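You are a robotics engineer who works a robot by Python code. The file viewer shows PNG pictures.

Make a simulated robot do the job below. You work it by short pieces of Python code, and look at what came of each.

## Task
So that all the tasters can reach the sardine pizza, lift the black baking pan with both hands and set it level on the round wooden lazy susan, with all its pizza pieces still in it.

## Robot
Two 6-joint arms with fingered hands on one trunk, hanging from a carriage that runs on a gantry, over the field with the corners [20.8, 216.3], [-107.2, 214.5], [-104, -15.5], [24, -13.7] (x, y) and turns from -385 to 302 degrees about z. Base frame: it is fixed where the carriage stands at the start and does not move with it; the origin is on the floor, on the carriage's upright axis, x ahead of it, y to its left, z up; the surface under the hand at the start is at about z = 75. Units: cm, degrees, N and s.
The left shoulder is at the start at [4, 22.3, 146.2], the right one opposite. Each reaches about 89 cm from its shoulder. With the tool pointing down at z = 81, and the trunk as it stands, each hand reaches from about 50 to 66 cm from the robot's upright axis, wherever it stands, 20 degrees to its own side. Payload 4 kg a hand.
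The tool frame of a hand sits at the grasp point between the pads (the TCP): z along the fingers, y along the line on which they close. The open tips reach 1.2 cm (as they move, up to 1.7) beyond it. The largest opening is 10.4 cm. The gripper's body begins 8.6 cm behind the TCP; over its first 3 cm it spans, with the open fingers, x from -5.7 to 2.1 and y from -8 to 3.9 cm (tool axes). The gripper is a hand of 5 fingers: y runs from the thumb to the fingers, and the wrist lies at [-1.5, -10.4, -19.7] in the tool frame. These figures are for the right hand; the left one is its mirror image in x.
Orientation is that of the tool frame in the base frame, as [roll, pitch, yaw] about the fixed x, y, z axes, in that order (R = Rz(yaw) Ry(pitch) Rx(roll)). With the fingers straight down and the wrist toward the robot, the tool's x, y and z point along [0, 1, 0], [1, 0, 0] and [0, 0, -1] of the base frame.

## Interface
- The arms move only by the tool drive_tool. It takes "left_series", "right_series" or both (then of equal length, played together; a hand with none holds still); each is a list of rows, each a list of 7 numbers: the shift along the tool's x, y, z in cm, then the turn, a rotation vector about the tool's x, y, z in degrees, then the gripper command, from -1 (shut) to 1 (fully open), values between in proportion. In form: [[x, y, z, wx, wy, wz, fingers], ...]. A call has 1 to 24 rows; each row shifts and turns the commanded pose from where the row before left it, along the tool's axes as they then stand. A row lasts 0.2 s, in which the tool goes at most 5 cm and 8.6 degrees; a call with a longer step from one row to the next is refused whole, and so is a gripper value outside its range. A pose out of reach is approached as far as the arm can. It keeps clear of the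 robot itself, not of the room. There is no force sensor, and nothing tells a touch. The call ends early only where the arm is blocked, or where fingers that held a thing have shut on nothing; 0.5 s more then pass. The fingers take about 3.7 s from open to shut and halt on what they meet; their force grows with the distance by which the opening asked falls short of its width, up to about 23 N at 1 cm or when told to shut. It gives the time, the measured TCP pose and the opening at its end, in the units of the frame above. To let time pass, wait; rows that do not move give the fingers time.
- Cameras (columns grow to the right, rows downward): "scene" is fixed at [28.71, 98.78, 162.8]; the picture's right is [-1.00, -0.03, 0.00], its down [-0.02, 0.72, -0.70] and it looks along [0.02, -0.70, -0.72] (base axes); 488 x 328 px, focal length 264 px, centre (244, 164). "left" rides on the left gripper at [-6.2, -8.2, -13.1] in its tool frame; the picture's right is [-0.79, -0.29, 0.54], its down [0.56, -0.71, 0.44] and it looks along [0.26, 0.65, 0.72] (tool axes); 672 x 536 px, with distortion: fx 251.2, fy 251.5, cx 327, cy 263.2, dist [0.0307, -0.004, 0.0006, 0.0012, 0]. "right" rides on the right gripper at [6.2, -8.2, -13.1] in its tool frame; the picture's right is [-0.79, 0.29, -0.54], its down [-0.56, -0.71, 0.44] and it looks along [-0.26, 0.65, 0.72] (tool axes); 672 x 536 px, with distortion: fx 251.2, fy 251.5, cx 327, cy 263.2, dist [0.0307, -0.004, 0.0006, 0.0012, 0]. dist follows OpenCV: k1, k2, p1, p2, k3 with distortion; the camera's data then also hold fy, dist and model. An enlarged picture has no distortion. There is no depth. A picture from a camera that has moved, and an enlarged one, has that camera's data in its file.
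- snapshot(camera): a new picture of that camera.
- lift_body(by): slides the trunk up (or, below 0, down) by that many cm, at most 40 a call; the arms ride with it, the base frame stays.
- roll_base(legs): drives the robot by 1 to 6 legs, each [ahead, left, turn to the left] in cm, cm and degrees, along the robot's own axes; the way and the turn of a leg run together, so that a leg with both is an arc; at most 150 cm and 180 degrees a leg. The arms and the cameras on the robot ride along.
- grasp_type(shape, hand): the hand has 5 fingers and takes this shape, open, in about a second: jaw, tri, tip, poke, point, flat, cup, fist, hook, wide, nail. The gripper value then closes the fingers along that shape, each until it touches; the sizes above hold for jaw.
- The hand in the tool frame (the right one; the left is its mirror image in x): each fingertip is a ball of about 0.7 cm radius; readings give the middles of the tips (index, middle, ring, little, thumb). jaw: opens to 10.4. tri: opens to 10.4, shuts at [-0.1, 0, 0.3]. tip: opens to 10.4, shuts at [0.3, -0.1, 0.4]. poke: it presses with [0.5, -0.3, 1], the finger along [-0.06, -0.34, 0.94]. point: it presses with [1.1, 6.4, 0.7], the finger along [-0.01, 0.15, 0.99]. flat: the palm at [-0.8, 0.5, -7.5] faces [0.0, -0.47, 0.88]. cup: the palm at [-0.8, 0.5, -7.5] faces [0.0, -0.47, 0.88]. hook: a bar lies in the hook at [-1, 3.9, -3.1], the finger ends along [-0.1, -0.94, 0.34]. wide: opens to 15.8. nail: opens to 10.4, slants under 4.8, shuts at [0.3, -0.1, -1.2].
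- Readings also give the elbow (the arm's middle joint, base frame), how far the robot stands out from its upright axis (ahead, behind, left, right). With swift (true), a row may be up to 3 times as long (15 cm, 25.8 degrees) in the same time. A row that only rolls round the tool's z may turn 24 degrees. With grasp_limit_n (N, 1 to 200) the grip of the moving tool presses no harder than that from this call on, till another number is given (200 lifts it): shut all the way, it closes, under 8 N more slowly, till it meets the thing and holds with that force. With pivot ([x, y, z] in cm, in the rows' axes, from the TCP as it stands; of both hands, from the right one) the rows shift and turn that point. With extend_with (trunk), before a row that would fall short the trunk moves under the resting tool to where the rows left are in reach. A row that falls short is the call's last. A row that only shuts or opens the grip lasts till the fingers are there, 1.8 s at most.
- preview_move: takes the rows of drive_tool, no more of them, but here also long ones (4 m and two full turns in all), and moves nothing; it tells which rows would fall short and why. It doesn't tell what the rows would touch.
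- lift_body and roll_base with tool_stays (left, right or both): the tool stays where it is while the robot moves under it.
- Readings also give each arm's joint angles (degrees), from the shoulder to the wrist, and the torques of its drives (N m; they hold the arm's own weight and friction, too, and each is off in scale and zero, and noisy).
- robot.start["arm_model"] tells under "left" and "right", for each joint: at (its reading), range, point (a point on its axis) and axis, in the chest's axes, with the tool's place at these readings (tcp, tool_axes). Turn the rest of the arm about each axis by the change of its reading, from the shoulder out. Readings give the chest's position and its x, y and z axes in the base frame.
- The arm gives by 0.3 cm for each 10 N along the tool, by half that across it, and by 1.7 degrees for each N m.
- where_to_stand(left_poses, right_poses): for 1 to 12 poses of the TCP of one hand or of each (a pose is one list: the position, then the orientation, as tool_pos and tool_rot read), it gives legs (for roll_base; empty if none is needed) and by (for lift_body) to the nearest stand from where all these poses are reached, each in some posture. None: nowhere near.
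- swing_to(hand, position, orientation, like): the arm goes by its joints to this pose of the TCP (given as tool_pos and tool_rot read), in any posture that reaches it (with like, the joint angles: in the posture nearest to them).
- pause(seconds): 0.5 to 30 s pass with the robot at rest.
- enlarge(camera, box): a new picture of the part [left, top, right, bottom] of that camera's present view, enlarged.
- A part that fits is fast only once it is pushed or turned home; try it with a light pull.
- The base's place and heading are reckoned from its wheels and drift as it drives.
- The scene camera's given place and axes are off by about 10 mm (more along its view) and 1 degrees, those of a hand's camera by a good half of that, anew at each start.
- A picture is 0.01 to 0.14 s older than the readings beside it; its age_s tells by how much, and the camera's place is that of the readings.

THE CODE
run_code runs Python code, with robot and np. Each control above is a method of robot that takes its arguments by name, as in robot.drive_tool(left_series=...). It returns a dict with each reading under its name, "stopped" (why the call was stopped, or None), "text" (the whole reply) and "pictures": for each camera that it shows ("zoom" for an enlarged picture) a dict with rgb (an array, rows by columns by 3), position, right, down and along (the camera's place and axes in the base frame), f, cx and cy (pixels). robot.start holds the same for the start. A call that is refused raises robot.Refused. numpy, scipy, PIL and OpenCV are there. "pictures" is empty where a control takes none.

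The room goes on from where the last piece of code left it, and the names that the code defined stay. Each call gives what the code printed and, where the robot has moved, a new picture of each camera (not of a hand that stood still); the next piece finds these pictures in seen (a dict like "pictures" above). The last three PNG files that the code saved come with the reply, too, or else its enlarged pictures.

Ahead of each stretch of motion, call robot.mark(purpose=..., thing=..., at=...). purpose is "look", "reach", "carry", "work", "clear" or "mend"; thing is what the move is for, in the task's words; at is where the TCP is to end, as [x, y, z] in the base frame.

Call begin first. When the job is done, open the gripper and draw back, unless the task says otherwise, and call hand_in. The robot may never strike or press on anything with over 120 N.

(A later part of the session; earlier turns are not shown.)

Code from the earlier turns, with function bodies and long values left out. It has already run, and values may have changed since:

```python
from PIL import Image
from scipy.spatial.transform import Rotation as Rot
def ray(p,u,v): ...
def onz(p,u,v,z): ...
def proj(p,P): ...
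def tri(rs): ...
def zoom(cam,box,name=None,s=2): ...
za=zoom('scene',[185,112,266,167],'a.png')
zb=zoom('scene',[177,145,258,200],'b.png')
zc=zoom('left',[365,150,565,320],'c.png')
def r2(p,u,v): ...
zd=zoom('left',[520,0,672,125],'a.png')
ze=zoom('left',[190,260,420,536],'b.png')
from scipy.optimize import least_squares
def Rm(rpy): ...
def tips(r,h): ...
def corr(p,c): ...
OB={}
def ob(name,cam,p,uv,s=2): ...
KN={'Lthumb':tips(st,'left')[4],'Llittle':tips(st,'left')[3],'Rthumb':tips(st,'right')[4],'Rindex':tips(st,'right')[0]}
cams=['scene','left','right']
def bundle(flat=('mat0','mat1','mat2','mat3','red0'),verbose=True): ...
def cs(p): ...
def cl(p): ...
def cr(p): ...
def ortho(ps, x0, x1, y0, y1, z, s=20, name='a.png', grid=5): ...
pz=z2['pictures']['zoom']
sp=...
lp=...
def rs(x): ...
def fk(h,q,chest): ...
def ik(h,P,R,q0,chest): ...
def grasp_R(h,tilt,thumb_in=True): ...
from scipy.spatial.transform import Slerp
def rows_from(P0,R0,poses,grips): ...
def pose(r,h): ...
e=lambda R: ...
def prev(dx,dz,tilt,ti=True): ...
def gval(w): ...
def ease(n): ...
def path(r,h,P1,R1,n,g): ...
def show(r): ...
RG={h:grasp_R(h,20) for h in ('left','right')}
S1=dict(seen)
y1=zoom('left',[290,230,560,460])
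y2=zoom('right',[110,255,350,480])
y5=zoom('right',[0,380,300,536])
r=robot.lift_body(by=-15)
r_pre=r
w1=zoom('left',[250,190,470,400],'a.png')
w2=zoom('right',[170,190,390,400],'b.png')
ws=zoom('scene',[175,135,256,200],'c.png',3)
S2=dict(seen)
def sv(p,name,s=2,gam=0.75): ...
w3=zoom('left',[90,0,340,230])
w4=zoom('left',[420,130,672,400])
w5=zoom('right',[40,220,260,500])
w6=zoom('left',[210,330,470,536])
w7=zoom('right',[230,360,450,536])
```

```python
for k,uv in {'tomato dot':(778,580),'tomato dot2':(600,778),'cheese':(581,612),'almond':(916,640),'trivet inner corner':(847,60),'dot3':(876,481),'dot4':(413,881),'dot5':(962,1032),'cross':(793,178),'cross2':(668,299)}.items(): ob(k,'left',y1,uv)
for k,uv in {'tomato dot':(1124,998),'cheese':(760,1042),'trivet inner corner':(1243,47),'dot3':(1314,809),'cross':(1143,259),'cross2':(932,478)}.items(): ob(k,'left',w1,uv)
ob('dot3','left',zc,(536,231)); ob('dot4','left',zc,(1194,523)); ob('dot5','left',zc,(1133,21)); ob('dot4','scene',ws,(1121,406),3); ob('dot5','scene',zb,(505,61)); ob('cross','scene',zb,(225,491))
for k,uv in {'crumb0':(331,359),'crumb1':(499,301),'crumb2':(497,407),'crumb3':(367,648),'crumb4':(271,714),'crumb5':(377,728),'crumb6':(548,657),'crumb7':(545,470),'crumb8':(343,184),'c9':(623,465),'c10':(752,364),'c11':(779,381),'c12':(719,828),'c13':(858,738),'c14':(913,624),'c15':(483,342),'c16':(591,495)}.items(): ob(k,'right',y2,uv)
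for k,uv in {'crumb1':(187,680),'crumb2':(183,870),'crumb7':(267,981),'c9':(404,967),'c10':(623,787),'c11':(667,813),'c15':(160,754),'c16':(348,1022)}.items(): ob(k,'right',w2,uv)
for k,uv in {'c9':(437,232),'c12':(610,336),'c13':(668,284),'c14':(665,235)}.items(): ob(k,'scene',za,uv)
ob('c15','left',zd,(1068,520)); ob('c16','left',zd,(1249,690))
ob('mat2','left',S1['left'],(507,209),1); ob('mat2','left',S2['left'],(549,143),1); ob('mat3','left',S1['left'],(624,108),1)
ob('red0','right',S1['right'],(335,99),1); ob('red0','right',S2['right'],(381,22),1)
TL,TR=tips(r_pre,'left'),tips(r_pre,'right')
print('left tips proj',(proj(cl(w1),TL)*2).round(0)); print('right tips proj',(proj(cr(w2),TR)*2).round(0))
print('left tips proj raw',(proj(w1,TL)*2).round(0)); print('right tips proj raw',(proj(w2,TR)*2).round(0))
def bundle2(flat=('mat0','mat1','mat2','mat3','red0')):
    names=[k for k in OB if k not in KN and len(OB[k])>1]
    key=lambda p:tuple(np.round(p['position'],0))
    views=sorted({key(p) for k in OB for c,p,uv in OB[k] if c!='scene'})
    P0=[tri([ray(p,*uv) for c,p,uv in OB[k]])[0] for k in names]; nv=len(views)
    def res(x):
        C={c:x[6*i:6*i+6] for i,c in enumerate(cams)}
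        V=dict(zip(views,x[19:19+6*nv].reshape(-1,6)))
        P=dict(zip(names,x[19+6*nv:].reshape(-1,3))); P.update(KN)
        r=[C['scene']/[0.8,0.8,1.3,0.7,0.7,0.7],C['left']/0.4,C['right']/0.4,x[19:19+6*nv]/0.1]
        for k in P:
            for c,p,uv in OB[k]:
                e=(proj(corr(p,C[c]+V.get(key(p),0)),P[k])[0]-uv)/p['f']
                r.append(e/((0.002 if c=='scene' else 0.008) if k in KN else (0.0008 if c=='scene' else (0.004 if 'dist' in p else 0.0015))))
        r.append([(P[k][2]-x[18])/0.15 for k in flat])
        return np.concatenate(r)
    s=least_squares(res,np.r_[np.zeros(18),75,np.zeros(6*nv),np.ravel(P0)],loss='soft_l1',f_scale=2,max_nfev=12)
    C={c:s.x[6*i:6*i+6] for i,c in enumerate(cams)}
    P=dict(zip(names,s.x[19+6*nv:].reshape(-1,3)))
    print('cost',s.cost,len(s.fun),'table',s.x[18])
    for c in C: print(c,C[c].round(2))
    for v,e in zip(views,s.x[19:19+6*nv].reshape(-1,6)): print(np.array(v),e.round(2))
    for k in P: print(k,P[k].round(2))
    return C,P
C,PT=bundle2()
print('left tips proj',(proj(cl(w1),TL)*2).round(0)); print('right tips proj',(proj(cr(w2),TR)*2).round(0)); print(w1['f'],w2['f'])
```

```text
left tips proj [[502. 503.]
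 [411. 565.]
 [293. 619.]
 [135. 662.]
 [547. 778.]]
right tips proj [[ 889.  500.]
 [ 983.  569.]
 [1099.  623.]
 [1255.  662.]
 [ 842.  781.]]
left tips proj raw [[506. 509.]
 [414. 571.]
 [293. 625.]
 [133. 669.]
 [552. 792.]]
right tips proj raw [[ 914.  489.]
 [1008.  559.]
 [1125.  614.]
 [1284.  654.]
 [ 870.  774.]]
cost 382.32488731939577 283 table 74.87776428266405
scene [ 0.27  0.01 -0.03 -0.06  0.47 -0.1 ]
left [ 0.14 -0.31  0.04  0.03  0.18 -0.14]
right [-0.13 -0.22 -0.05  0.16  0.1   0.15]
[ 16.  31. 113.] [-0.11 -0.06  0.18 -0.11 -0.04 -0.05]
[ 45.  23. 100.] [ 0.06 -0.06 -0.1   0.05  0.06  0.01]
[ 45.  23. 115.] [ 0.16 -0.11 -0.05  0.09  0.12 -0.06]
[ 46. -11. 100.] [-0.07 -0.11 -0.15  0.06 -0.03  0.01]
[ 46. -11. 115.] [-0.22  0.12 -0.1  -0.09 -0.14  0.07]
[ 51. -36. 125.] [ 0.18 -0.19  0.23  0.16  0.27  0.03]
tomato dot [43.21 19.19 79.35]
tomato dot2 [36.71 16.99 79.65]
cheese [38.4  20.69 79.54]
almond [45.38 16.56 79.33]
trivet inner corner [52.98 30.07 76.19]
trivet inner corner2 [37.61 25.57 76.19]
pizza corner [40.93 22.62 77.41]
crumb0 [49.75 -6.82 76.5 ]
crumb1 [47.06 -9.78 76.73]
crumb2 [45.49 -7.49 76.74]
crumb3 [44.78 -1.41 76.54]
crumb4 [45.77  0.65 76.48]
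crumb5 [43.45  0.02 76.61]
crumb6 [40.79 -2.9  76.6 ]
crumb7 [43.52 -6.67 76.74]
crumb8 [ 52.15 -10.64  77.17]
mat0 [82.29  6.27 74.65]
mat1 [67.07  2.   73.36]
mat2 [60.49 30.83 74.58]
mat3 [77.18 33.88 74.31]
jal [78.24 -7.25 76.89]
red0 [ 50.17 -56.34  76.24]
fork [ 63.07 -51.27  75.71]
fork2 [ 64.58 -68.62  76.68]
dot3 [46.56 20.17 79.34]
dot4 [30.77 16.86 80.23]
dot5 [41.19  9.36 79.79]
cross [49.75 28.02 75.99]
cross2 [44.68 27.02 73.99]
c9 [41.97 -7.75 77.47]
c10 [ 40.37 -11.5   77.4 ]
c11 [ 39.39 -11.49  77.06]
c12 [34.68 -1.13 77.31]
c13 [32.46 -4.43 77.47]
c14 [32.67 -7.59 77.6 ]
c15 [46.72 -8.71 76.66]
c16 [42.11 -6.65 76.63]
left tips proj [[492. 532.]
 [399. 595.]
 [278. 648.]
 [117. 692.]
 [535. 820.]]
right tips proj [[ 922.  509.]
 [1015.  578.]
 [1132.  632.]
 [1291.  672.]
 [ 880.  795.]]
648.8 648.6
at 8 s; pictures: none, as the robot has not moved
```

```python
ob('Li','left',w1,(482,517)); ob('Lm','left',w1,(383,576)); ob('Ri','right',w2,(863,522)); ob('Rm','right',w2,(961,580))
KN.update(Li=TL[0],Lm=TL[1],Ri=TR[0],Rm=TR[1])
_ls=least_squares
def least_squares(f,x0,**k):
    if 'loss' in k: k={'method':'lm'}
    return _ls(f,x0,**k)
sav={k:(OB.pop(k),KN.pop(k)) for k in ('Li','Lm','Ri','Rm')}
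C,PT=bundle2()
print('left tips proj',(proj(cl(w1),TL)*2).round(0)); print('right tips proj',(proj(cr(w2),TR)*2).round(0))
def line_y(p,pts,z): return [onz(p,u/2,v/2,z)[:2].round(2) for u,v in pts]
ortho([cl(S2['left']),cl(w4),cl(w6),cl(w1)],22,56,15,33,79.7,s=35,name='a.png',grid=2)
ortho([cr(S2['right']),cr(w5),cr(w7),cr(w2)],22,56,-21,-3,79.7,s=35,name='b.png',grid=2)
```

```text
cost 25.176178374706943 283 table 75.07799548231243
scene [ 0.31 -0.55  0.61 -0.3   0.71  0.59]
left [ 0.24  0.16  0.07  0.4   0.42 -0.1 ]
right [ 0.57 -0.23 -0.2  -0.16 -0.13 -0.29]
[ 16.  31. 113.] [-0.03  0.04 -0.    0.01  0.    0.02]
[ 45.  23. 100.] [ 0.   -0.03 -0.01  0.01  0.01 -0.02]
[ 45.  23. 115.] [ 0.04  0.    0.02  0.01  0.02 -0.  ]
[ 46. -11. 100.] [ 0.04 -0.09  0.06  0.03  0.02 -0.01]
[ 46. -11. 115.] [-0.03  0.08 -0.06 -0.05 -0.03 -0.03]
[ 51. -36. 125.] [ 0.03 -0.01 -0.02  0.01  0.01  0.02]
tomato dot [42.98 18.81 78.89]
tomato dot2 [36.33 16.64 79.22]
cheese [38.11 20.34 78.97]
almond [44.94 16.26 79.25]
trivet inner corner [52.73 29.64 76.35]
trivet inner corner2 [36.48 25.6  77.05]
pizza corner [39.59 22.76 78.41]
crumb0 [48.79 -6.81 76.86]
crumb1 [46.28 -9.94 76.87]
crumb2 [44.69 -7.64 76.88]
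crumb3 [43.87 -1.43 76.82]
crumb4 [44.85  0.64 76.79]
crumb5 [42.55  0.   76.88]
crumb6 [39.9  -2.93 76.8 ]
crumb7 [42.71 -6.82 76.83]
crumb8 [ 51.13 -10.6   77.57]
mat0 [81.11  5.71 75.02]
mat1 [64.4   2.91 75.04]
mat2 [59.93 30.37 75.04]
mat3 [76.04 33.3  75.06]
jal [77.12 -7.68 77.23]
red0 [ 49.46 -57.78  75.23]
fork [ 61.9  -52.23  75.04]
fork2 [ 63.53 -70.3   75.52]
dot3 [46.41 19.76 78.68]
dot4 [30.38 16.47 79.58]
dot5 [40.8   8.94 79.44]
cross [49.55 27.63 76.07]
cross2 [44.66 26.6  74.81]
c9 [41.05 -7.82 76.89]
c10 [ 39.61 -11.74  77.49]
c11 [ 38.64 -11.72  77.22]
c12 [33.46 -1.08 76.91]
c13 [31.13 -4.45 76.9 ]
c14 [31.31 -7.72 76.89]
c15 [45.96 -8.87 76.87]
c16 [41.32 -6.79 76.82]
left tips proj [[479. 507.]
 [387. 570.]
 [265. 624.]
 [103. 668.]
 [522. 790.]]
right tips proj [[ 874.  501.]
 [ 968.  570.]
 [1084.  625.]
 [1240.  665.]
 [ 824.  783.]]
at 8 s; pictures: a.png, b.png
```

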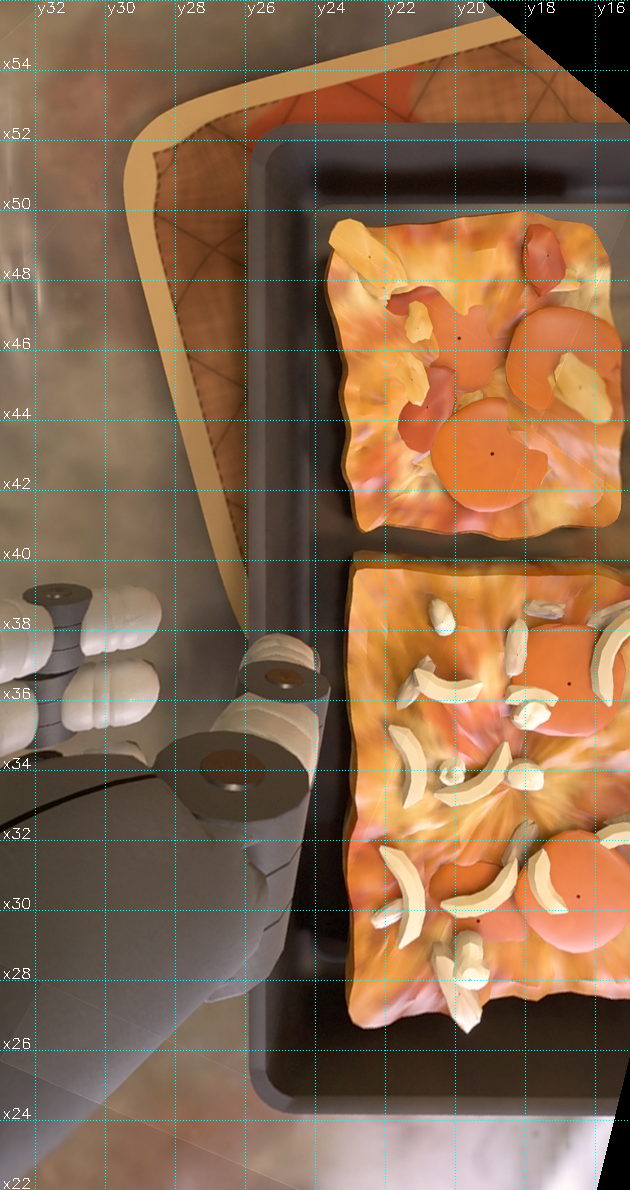

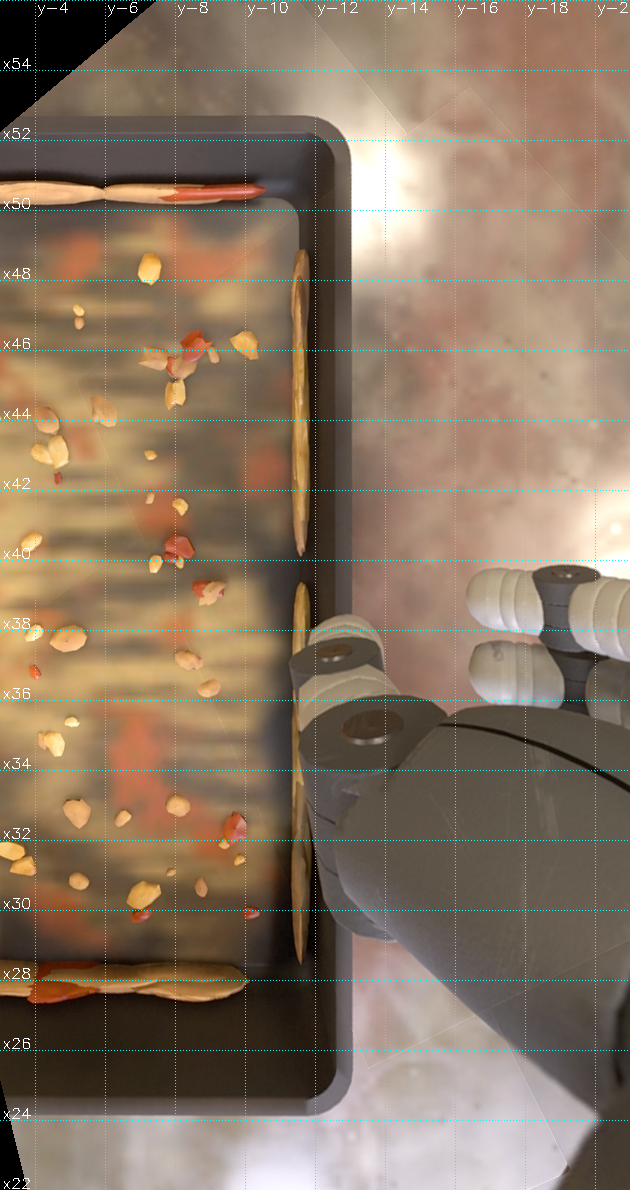

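```python
# outer top edge of the rim: (camera, picture points, which edge)
E=[(cl(y1),[(600,352),(800,231),(400,470)],'yl'),(cl(y1),[(1050,268),(1200,448),(1300,570)],'xf'),(cl(y1),[(150,765),(230,942),(280,1053)],'xn'),
(cr(y2),[(500,153),(700,280),(900,406)],'yr'),(cr(y2),[(200,232),(100,362),(20,466)],'xf'),(cr(y2),[(1150,722),(1080,880),(1010,1037)],'xn'),
(cs(za),[(300,96),(500,97),(700,98)],'yr'),(cs(za),[(822,160),(826,300)],'xn'),(cs(za),[(152,220),(115,400)],'xf'),
(cl(zd),[(200,631),(500,402),(800,176)],'xf'),(cl(zd),[(1150,55),(1300,64)],'yr')]
rays=[(ray(p,u/2,v/2),k) for p,pts,k in E for u,v in pts]
for p,lst in ((cl(w1),[((44,25.88),'yl'),((26,25.86),'yl'),((52.48,20),'xf'),((24.15,20),'xn')]),(cr(w2),[((46,-13.02),'yr'),((28,-13.05),'yr'),((52.7,-8),'xf'),((24.15,-8),'xn')])):
    for xy,k in lst:
        d=np.r_[xy,79.7]-p['position']; rays.append(((p['position'],d/np.linalg.norm(d)),k))
def f(x):
    out=[]
    for (o,d),k in rays:
        P=o+d*(x[4]-o[2])/d[2]
        out.append({'xn':P[0]-x[0],'xf':P[0]-x[1],'yr':P[1]-x[2],'yl':P[1]-x[3]}[k])
    return out
s=_ls(f,[24,52,-13,26,79.7]); print(s.x.round(2),s.fun.round(2))
lp2=[(850,8),(1000,45),(1100,170),(1137,370),(1100,600),(1020,800),(910,980),(160,860),(215,600),(380,305),(600,92),(740,24)]
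def rs(x):
    pts=np.array([onz(cs(pz),u/3,v/3,x[3]) for u,v in sp]+[onz(cl(ze),u/2,v/2,x[3]) for u,v in lp]+[onz(cl(w3),u/2,v/2,x[3]) for u,v in lp2])
    return np.hypot(pts[:,0]-x[0],pts[:,1]-x[1])-x[2]
s2=_ls(rs,[30,60,20,78]); print(s2.x,s2.fun.round(2))
print(tri([ray(cs(pz),610/3,375/3),ray(cl(w3),719/2,556/2)]),tri([ray(cs(pz),478/3,217/3),ray(cl(w3),1045/2,558/2),ray(cl(ze),628/2,240/2)]))
```

```text
[ 24.69  52.4  -13.    25.84  80.21] [ 0.01  0.06  0.03  0.05  0.03 -0.01 -0.01  0.07  0.11 -0.25 -0.05  0.15  0.02 -0.15 -0.28  0.02 -0.03 -0.07  0.11  0.07  0.02 -0.03 -0.06  0.05  0.01 -0.01
  0.11  0.16 -0.03 -0.02 -0.04 -0.06 -0.11  0.02  0.02 -0.01  0.11 -0.01]
[31.74475115 59.28711661 19.17807379 78.57430267] [-0.08  0.08 -0.09 -0.02 -0.07  0.1  -0.04 -0.29  0.1  -0.    0.16  0.02  0.05 -0.06 -0.11 -0.26 -0.04  0.16  0.12  0.2   0.05 -0.24 -0.36 -0.21 -0.03  0.11
  0.07  0.05 -0.02 -0.02  0.12  0.16  0.25 -0.01  0.09  0.07]
(array([37.36081652, 55.60524404, 78.64897408]), [0.06, 0.06]) (array([42.984744  , 50.11940389, 78.69320993]), [2.62, 2.28, 3.98])
at 8 s; pictures: none, as the robot has not moved
```

```python
def curve(r,h,P1,R1,n,g,lat=0.65):
    P0,R0=pose(r,h); sl=Slerp([0,1],Rot.from_matrix([R0,R1])); P1=np.array(P1,float)
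    t=np.arange(1,n+1)/n; sm=lambda t:np.clip(t,0,1)**2*(3-2*np.clip(t,0,1))
    ps=[(P0+(P1-P0)*np.array([sm(a/lat),sm(a/lat),sm(a)]),sl(sm(a/lat)).as_matrix()) for a in t]
    return rows_from(P0,R0,ps,[g]*n)
robot.mark(purpose='reach',thing='black baking pan',at=[39.15,26.1,78.6])
r=robot.drive_tool(left_series=curve(r,'left',[39.15,26.1,78.6],RG['left'],7,gval(2.4)),right_series=curve(r,'right',[39.15,-13.25,78.6],RG['right'],7,gval(2.4))); show(r); r_dn=r
v1=zoom('left',[250,230,430,400]); v2=zoom('right',[210,230,390,400]); vs=zoom('scene',[175,145,256,200])
sv(v1,'a.png'); sv(v2,'b.png'); sv(vs,'c.png',3)
```

```text
stopped None
time 10.1
left_tool_pos [39.14, 25.91, 78.57]
left_tool_rot [-160.0, 0.3, 180.0]
left_width 2.43
right_tool_pos [39.11, -13.24, 78.32]
right_tool_rot [-160.2, 0.1, -0.2]
right_width 2.47
left_fingertips [[-0.68, 1.93, 0.43], [0.93, 1.88, 0.37], [2.82, 2.0, -0.01], [4.79, 2.06, -1.16], [-0.01, -2.0, 0.29]]
right_fingertips [[0.72, 1.92, 0.34], [-1.02, 1.91, 0.44], [-2.85, 1.97, 0.04], [-4.71, 2.0, -1.18], [-0.02, -1.97, 0.3]]
left_joint angles [37.8, -10.9, 0.0, 43.2, -25.7, -84.2, 100.5]
right_joint angles [38.8, -11.8, 0.0, 41.0, -26.2, -83.6, 101.3]
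left_joint torques [18.9, -2.96, 0.03, 5.67, -1.27, -0.08, -0.01]
right_joint torques [13.63, -3.9, 0.06, 9.88, -1.38, -0.18, -0.06]
robot x, y, heading [-20.77, 6.33, -0.1]
chest position [-20.56, 6.22, 131.33]
at 10 s; pictures: scene, right, left, a.png, b.png, c.png
```

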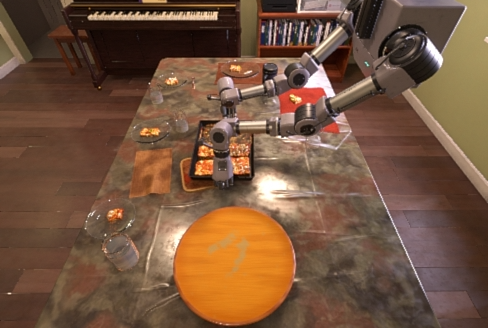

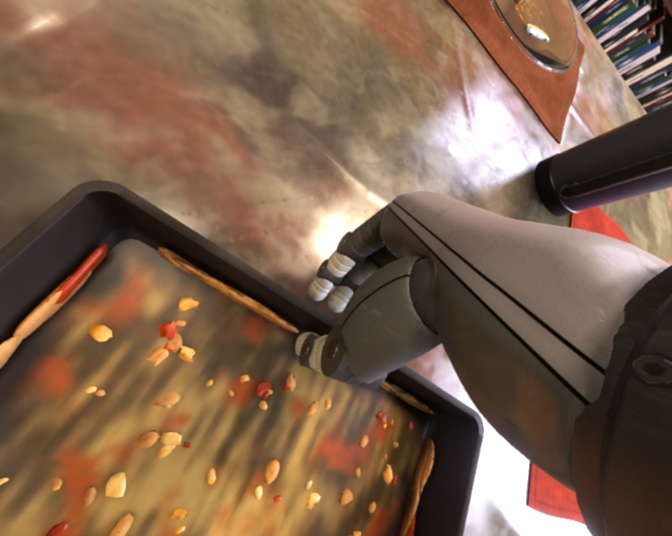

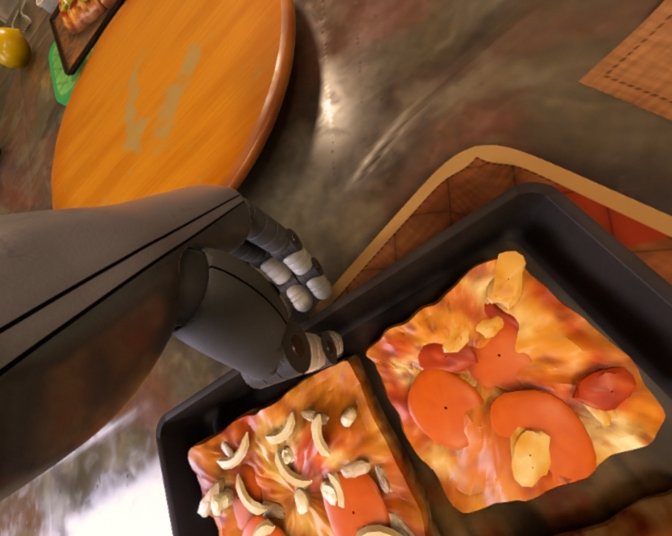

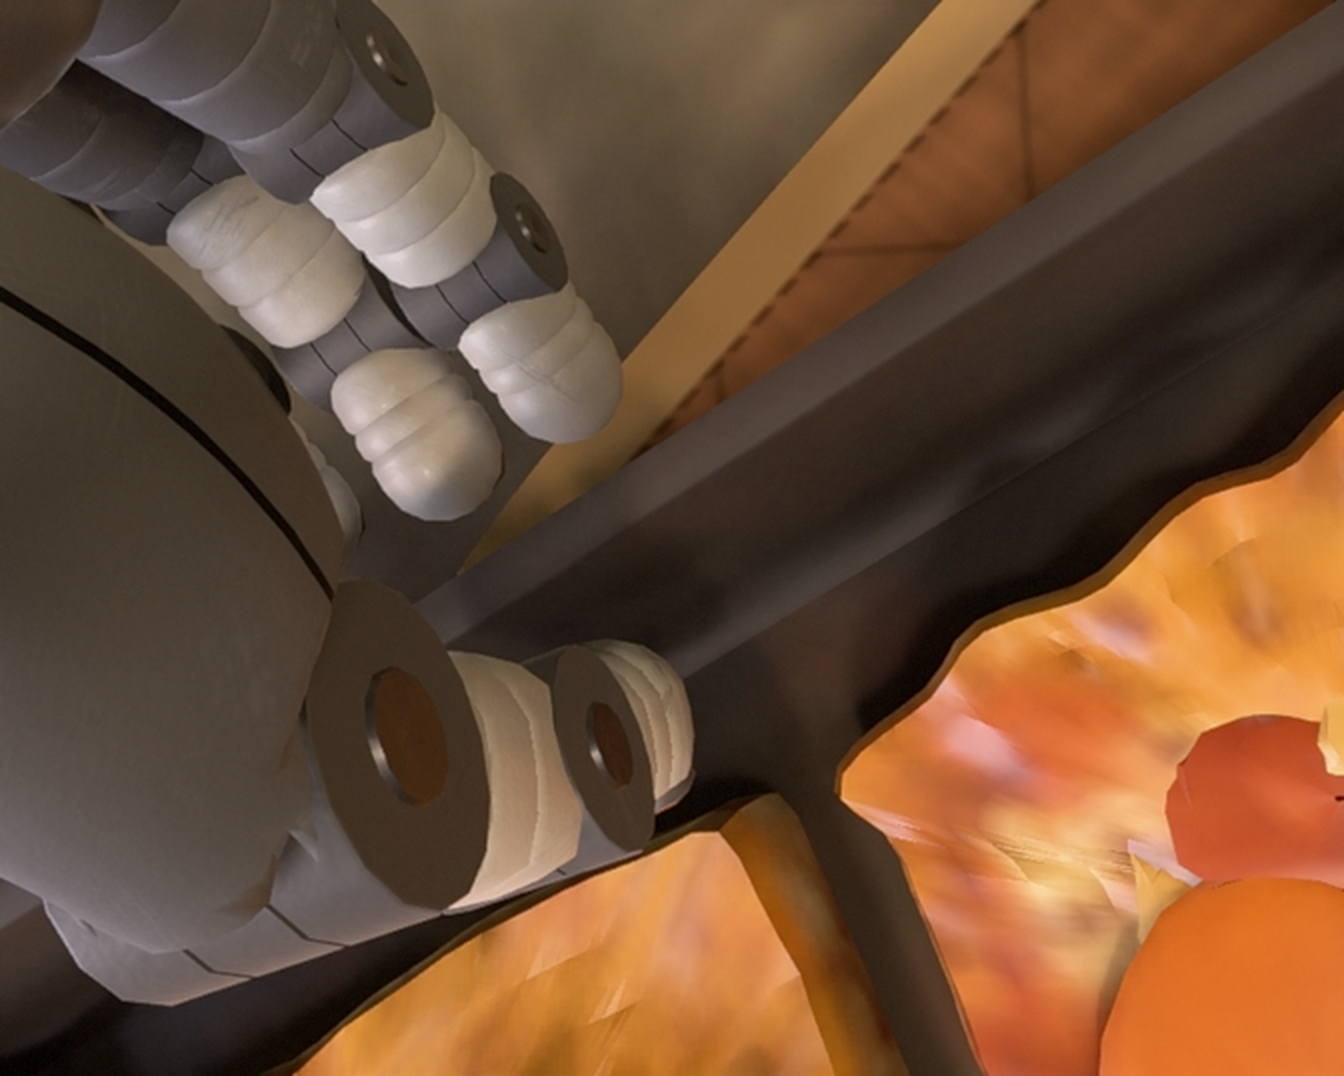

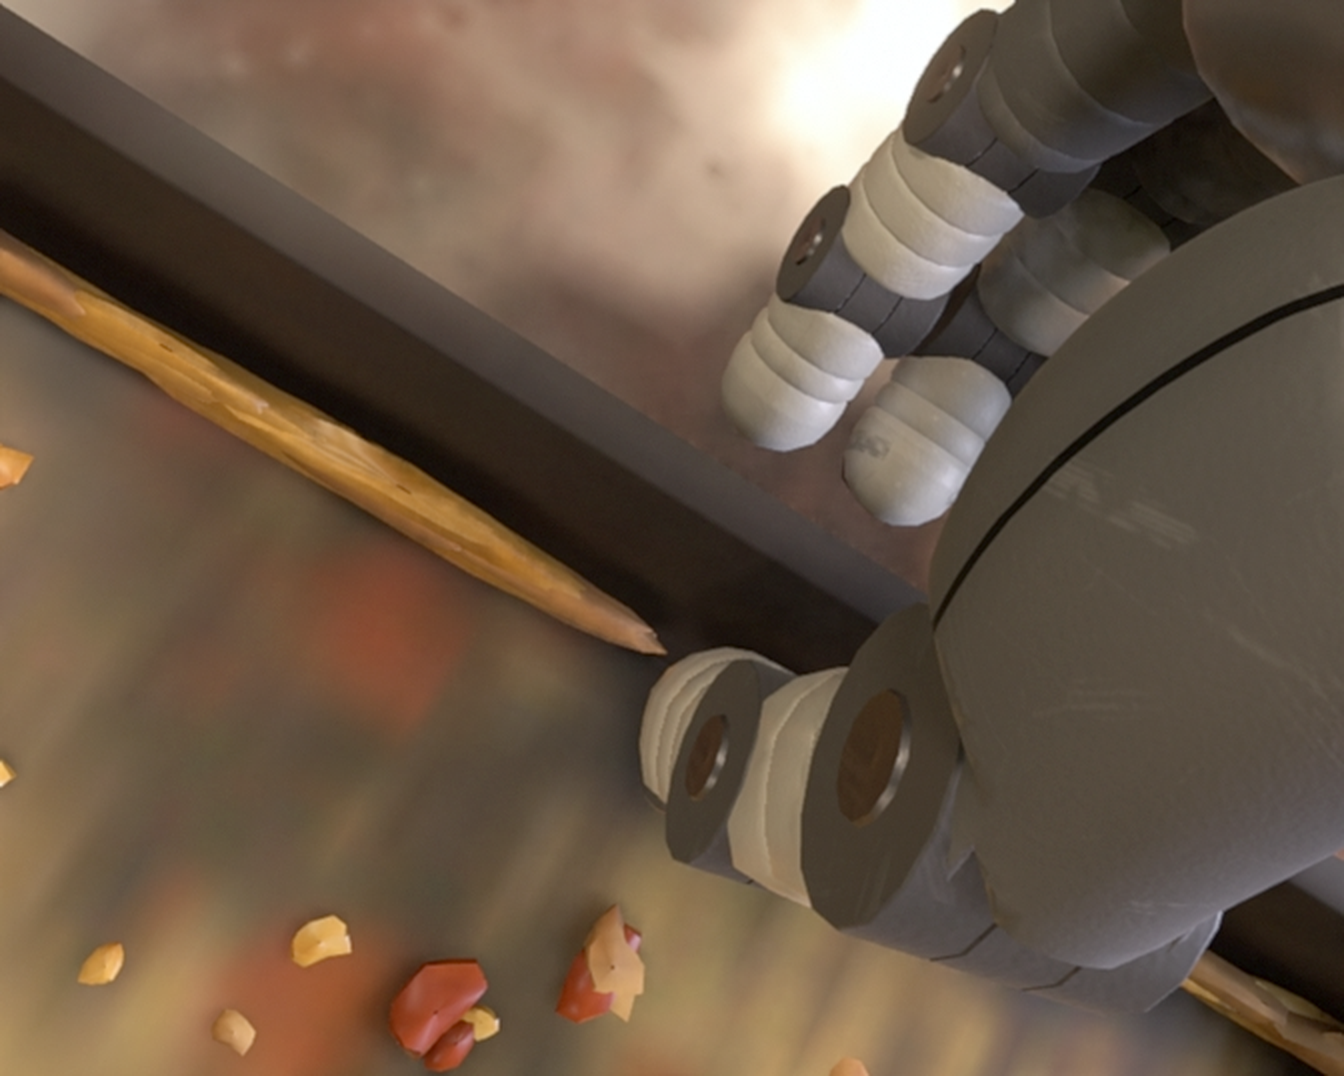

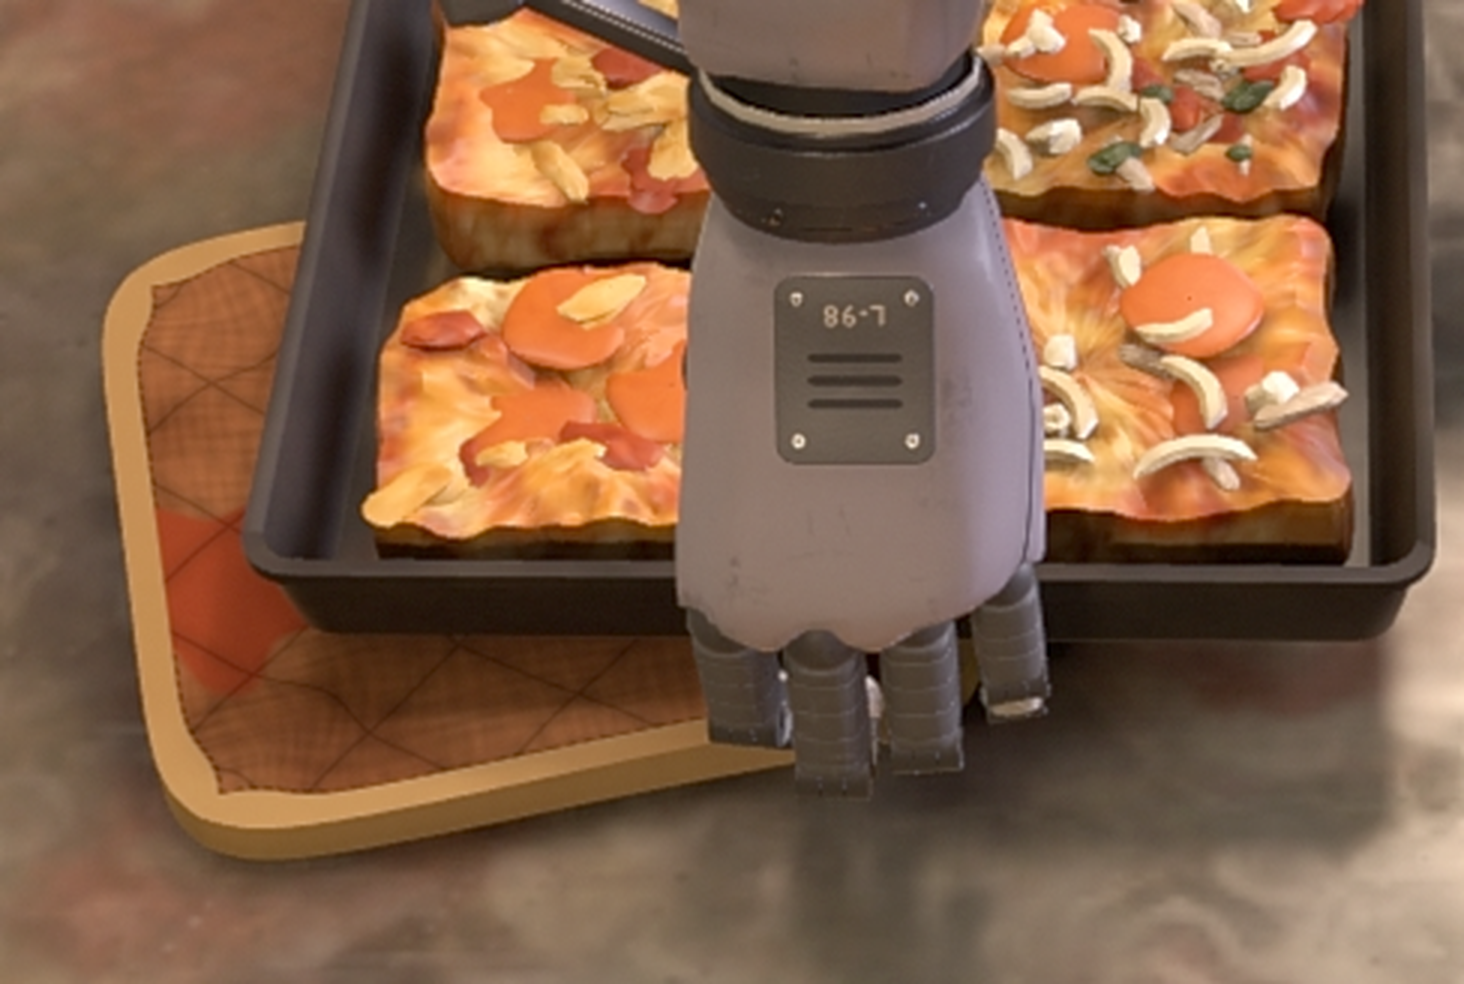

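```python
S3=dict(seen)
eL=onz(cl(v1),700/2,419/2,80.1); eR=onz(cr(v2),600/2,388/2,80.1)
print(eL,eR,v1['position'],v2['position'])
dL=(eL[1]-0.62)-r['left_tool_pos'][1]; dR=(eR[1]+0.55)-r['right_tool_pos'][1]; print(dL,dR)
dL=float(np.clip(dL,-0.9,-0.6)); dR=float(np.clip(dR,0.6,0.9))
def shift_rows(h,d,fr,g):
    return [[*map(float,RG[h].T@np.array(d)*a),0,0,0,g] for a in fr]
fr=[0.1,0.3,0.3,0.3,0,0,0,0]
robot.mark(purpose='reach',thing='black baking pan',at=[39.15,25.2,78.3])
r=robot.drive_tool(left_series=shift_rows('left',[0,dL,-0.25],fr,-1),right_series=shift_rows('right',[0,dR,-0.15],fr,-1)); show(r); r_gr=r
print(r['text'][:300])
u1=zoom('left',[250,230,430,400]); u2=zoom('right',[210,230,390,400]); us=zoom('scene',[175,145,256,200])
sv(u1,'a.png'); sv(u2,'b.png'); sv(us,'c.png',3)
```

```text
[41.55161028 25.86698442 80.1       ] [ 42.10394648 -13.06448385  80.1       ] [45.2  22.83 93.79] [45.27 -9.85 93.53]
-0.6630155774677604 0.7255161534367272
stopped None
time 13.2
left_tool_pos [39.23, 25.72, 78.51]
left_tool_rot [-160.5, 0.4, 179.9]
left_width 0.0
right_tool_pos [39.19, -13.0, 78.44]
right_tool_rot [-160.7, 0.1, -0.2]
right_width 0.0
left_fingertips [[-0.44, 0.05, 0.44], [1.01, 0.15, 0.28], [2.62, 0.01, 0.13], [4.31, 0.15, -1.18], [0.07, -1.16, 0.24]]
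right_fingertips [[0.62, 0.16, 0.44], [-1.06, 0.26, 0.29], [-2.67, 0.19, 0.04], [-4.34, 0.05, -1.22], [0.06, -1.1, 0.2]]
left_joint angles [38.2, -11.3, 0.0, 42.3, -26.3, -83.8, 101.0]
right_joint angles [39.0, -12.1, 0.0, 40.3, -27.0, -83.4, 101.8]
left_joint torques [18.06, -9.4, 0.04, 4.61, 0.56, 0.65, 0.0]
right_joint torques [12.97, -13.92, -0.21, 8.41, 0.61, 0.26, 0.0]
robot x, y, heading [-20.77, 6.33, -0.1]
chest position [-20.56, 6.22, 131.33]
time: 13.2
left_tool_pos: [39.23, 25.72, 78.51]
left_tool_rot: [-160.5, 0.4, 179.9]
left_width: 0.0
left_shape: jaw
left_fingertips: [[-0.44, 0.05, 0.44], [1.01, 0.15, 0.28], [2.62, 0.01, 0.13], [4.31, 0.15, -1.18], [0.07, -1.16, 0.24]]
left_joint angles: [38.2, -11.3, 0.0, 42.3, -26.3, -83.8, 101.0
at 13 s; pictures: scene, right, left, a.png, b.png, c.png
```

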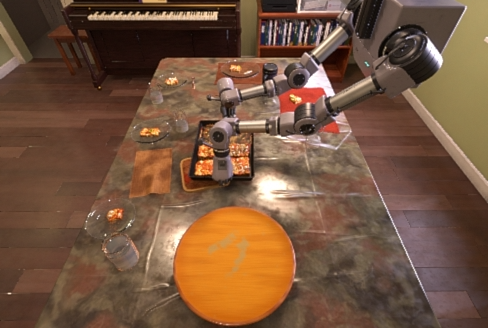

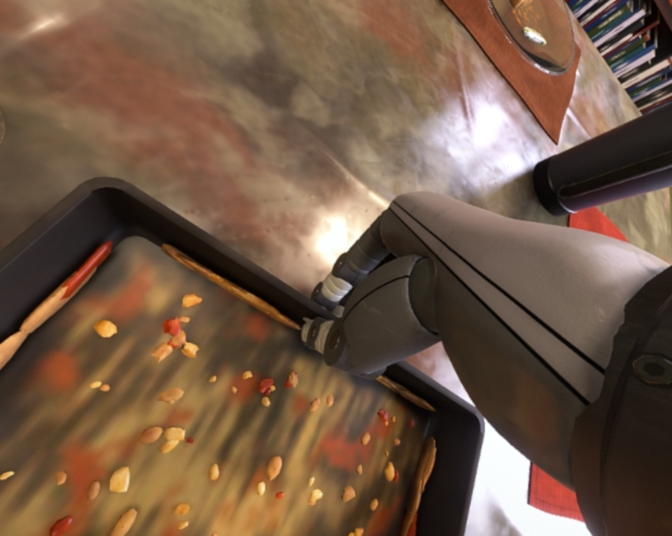

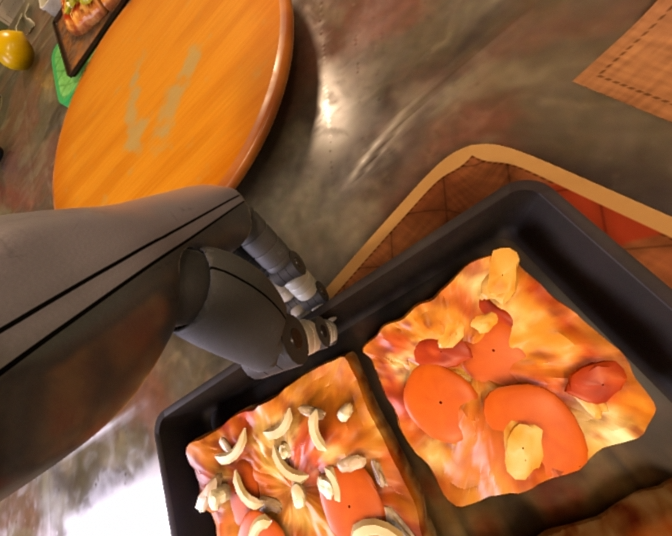

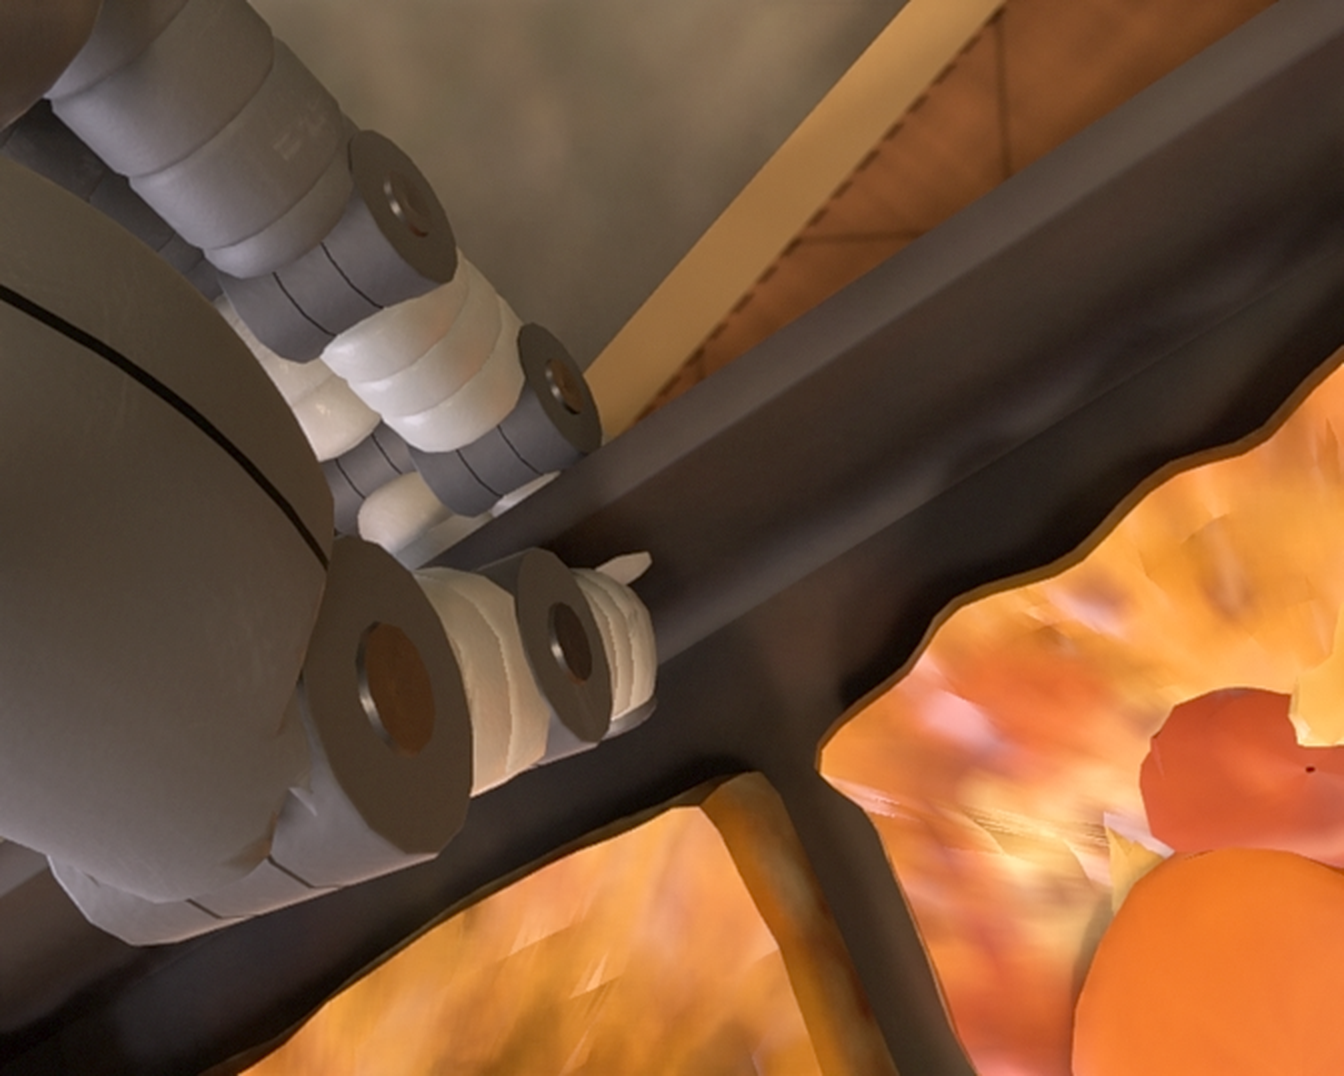

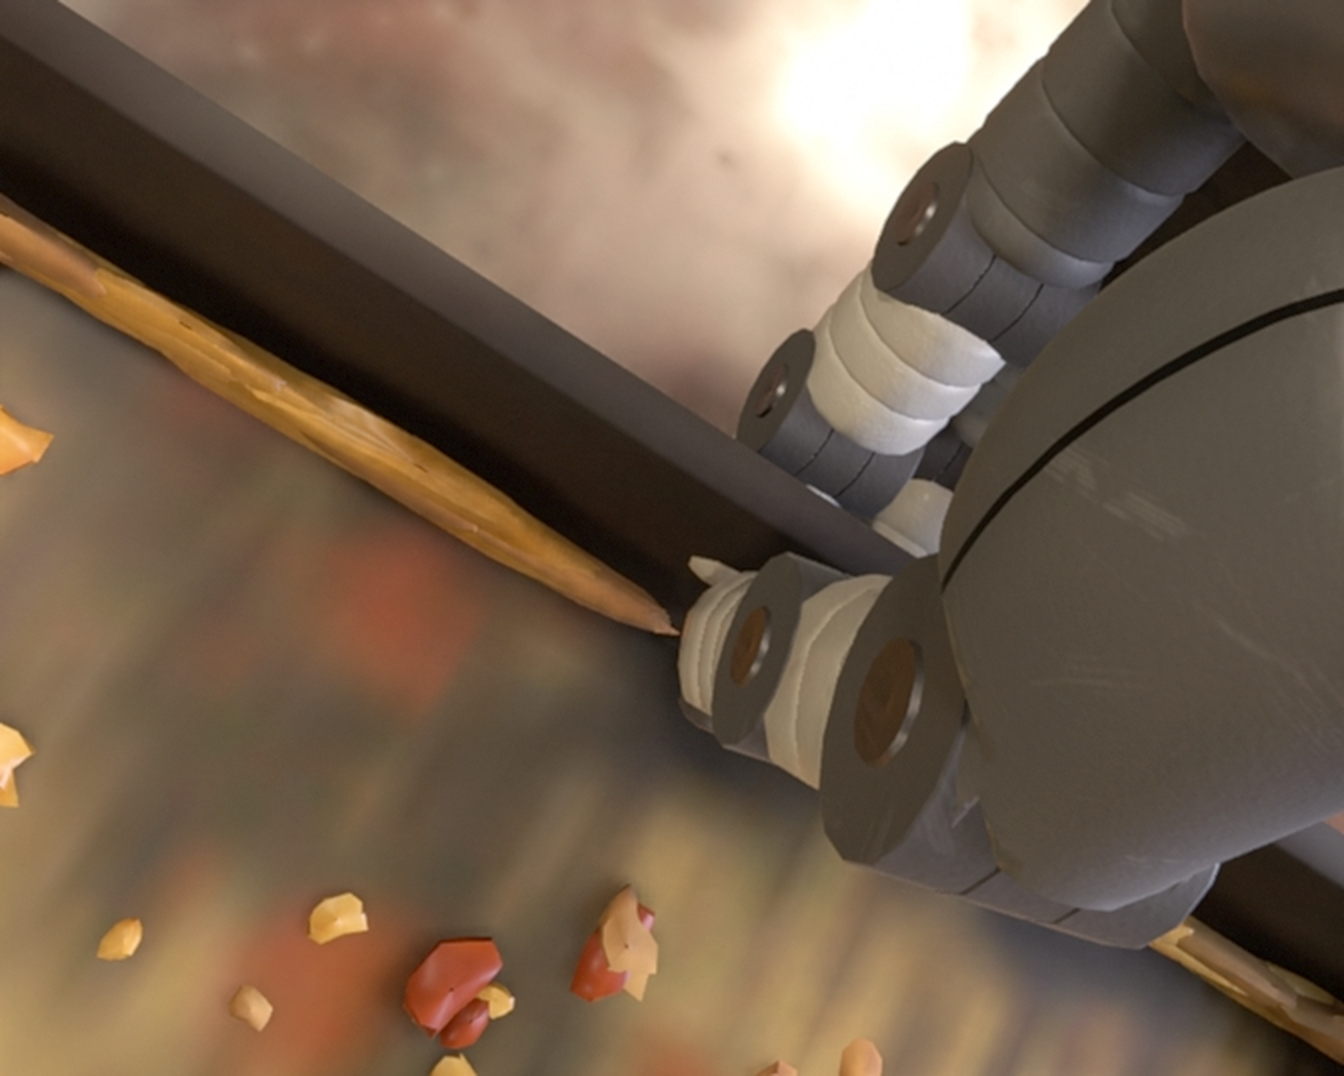

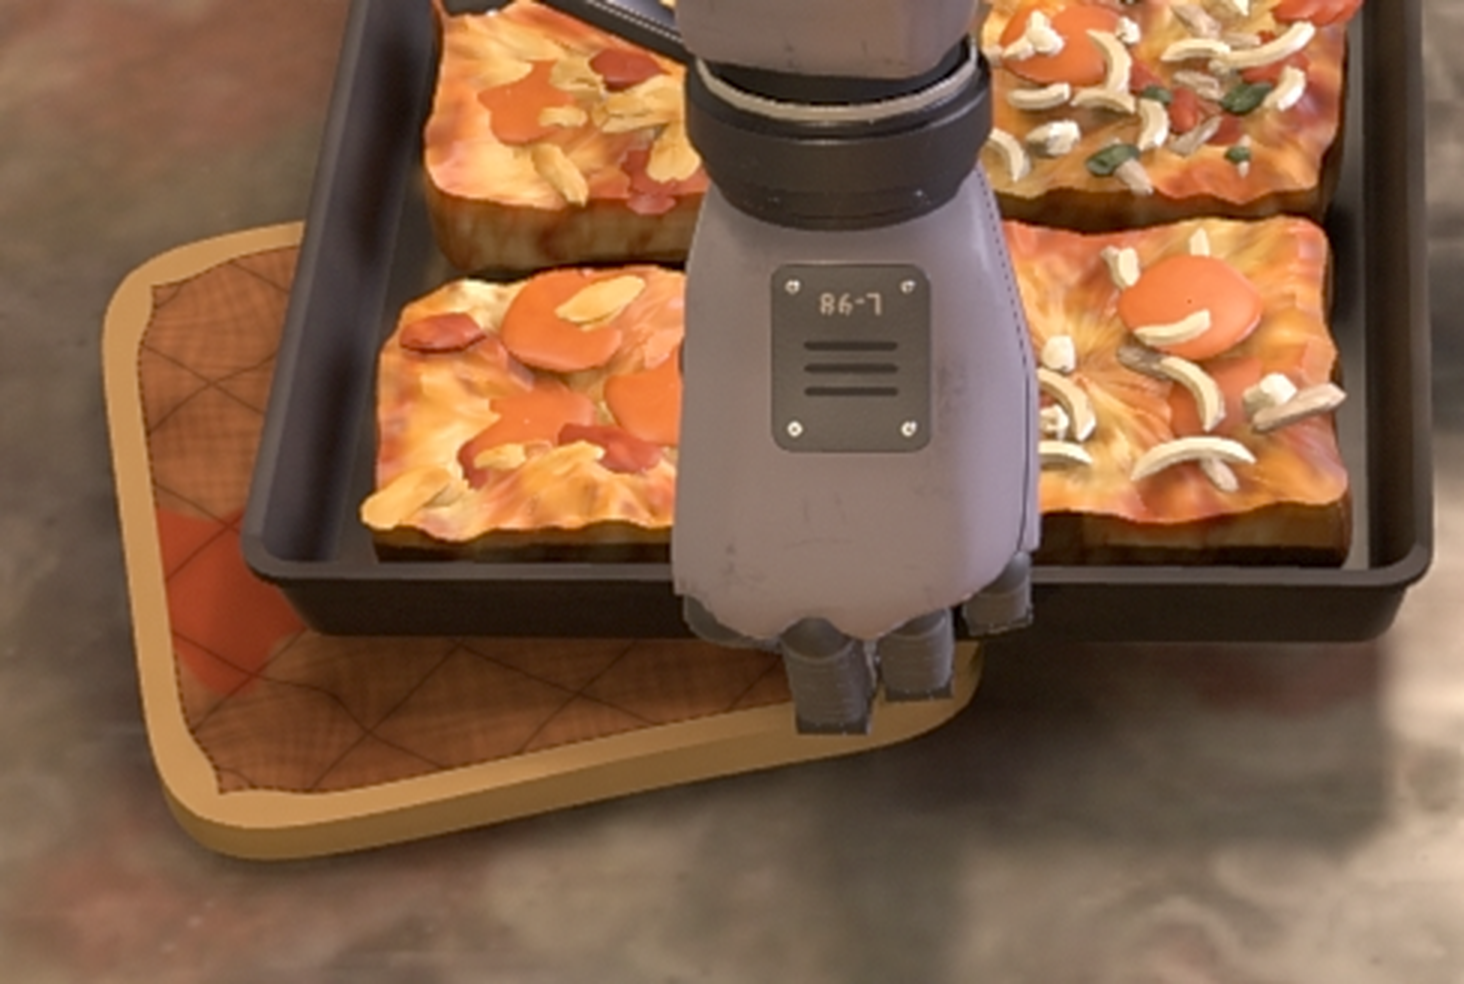

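```python
S4=dict(seen)
robot.mark(purpose='carry',thing='black baking pan',at=[39.2,25.7,85.5])
r=robot.lift_body(by=7); show(r); r_up=r
t1=zoom('left',[250,230,430,400]); t2=zoom('right',[210,230,390,400]); ts=zoom('scene',[165,100,285,200])
sv(t1,'a.png'); sv(t2,'b.png'); sv(ts,'c.png',3)
```

```text
stopped None
time 14.6
left_tool_pos [39.03, 25.71, 85.03]
left_tool_rot [-160.5, 0.1, 179.9]
left_width 0.0
right_tool_pos [38.91, -12.79, 84.96]
right_tool_rot [-160.6, 0.3, -0.1]
right_width 0.0
left_fingertips [[-0.63, 0.22, 0.41], [1.01, 0.15, 0.28], [2.63, 0.22, 0.09], [4.31, 0.15, -1.18], [0.07, -1.16, 0.24]]
right_fingertips [[0.62, 0.16, 0.44], [-1.06, 0.26, 0.29], [-2.56, 0.03, 0.07], [-4.34, 0.05, -1.22], [0.06, -1.1, 0.2]]
left_joint angles [38.2, -11.2, 0.0, 41.3, -26.4, -83.2, 101.4]
right_joint angles [38.9, -12.1, 0.0, 39.7, -27.0, -82.9, 102.1]
left_joint torques [23.06, -10.87, 0.27, 7.12, -0.16, 0.24, -0.04]
right_joint torques [15.68, -14.87, -0.13, 11.37, -0.2, 0.1, -0.11]
robot x, y, heading [-20.77, 6.33, -0.1]
chest position [-20.48, 6.3, 138.06]
at 15 s; pictures: scene, right, left, a.png, b.png, c.png
```

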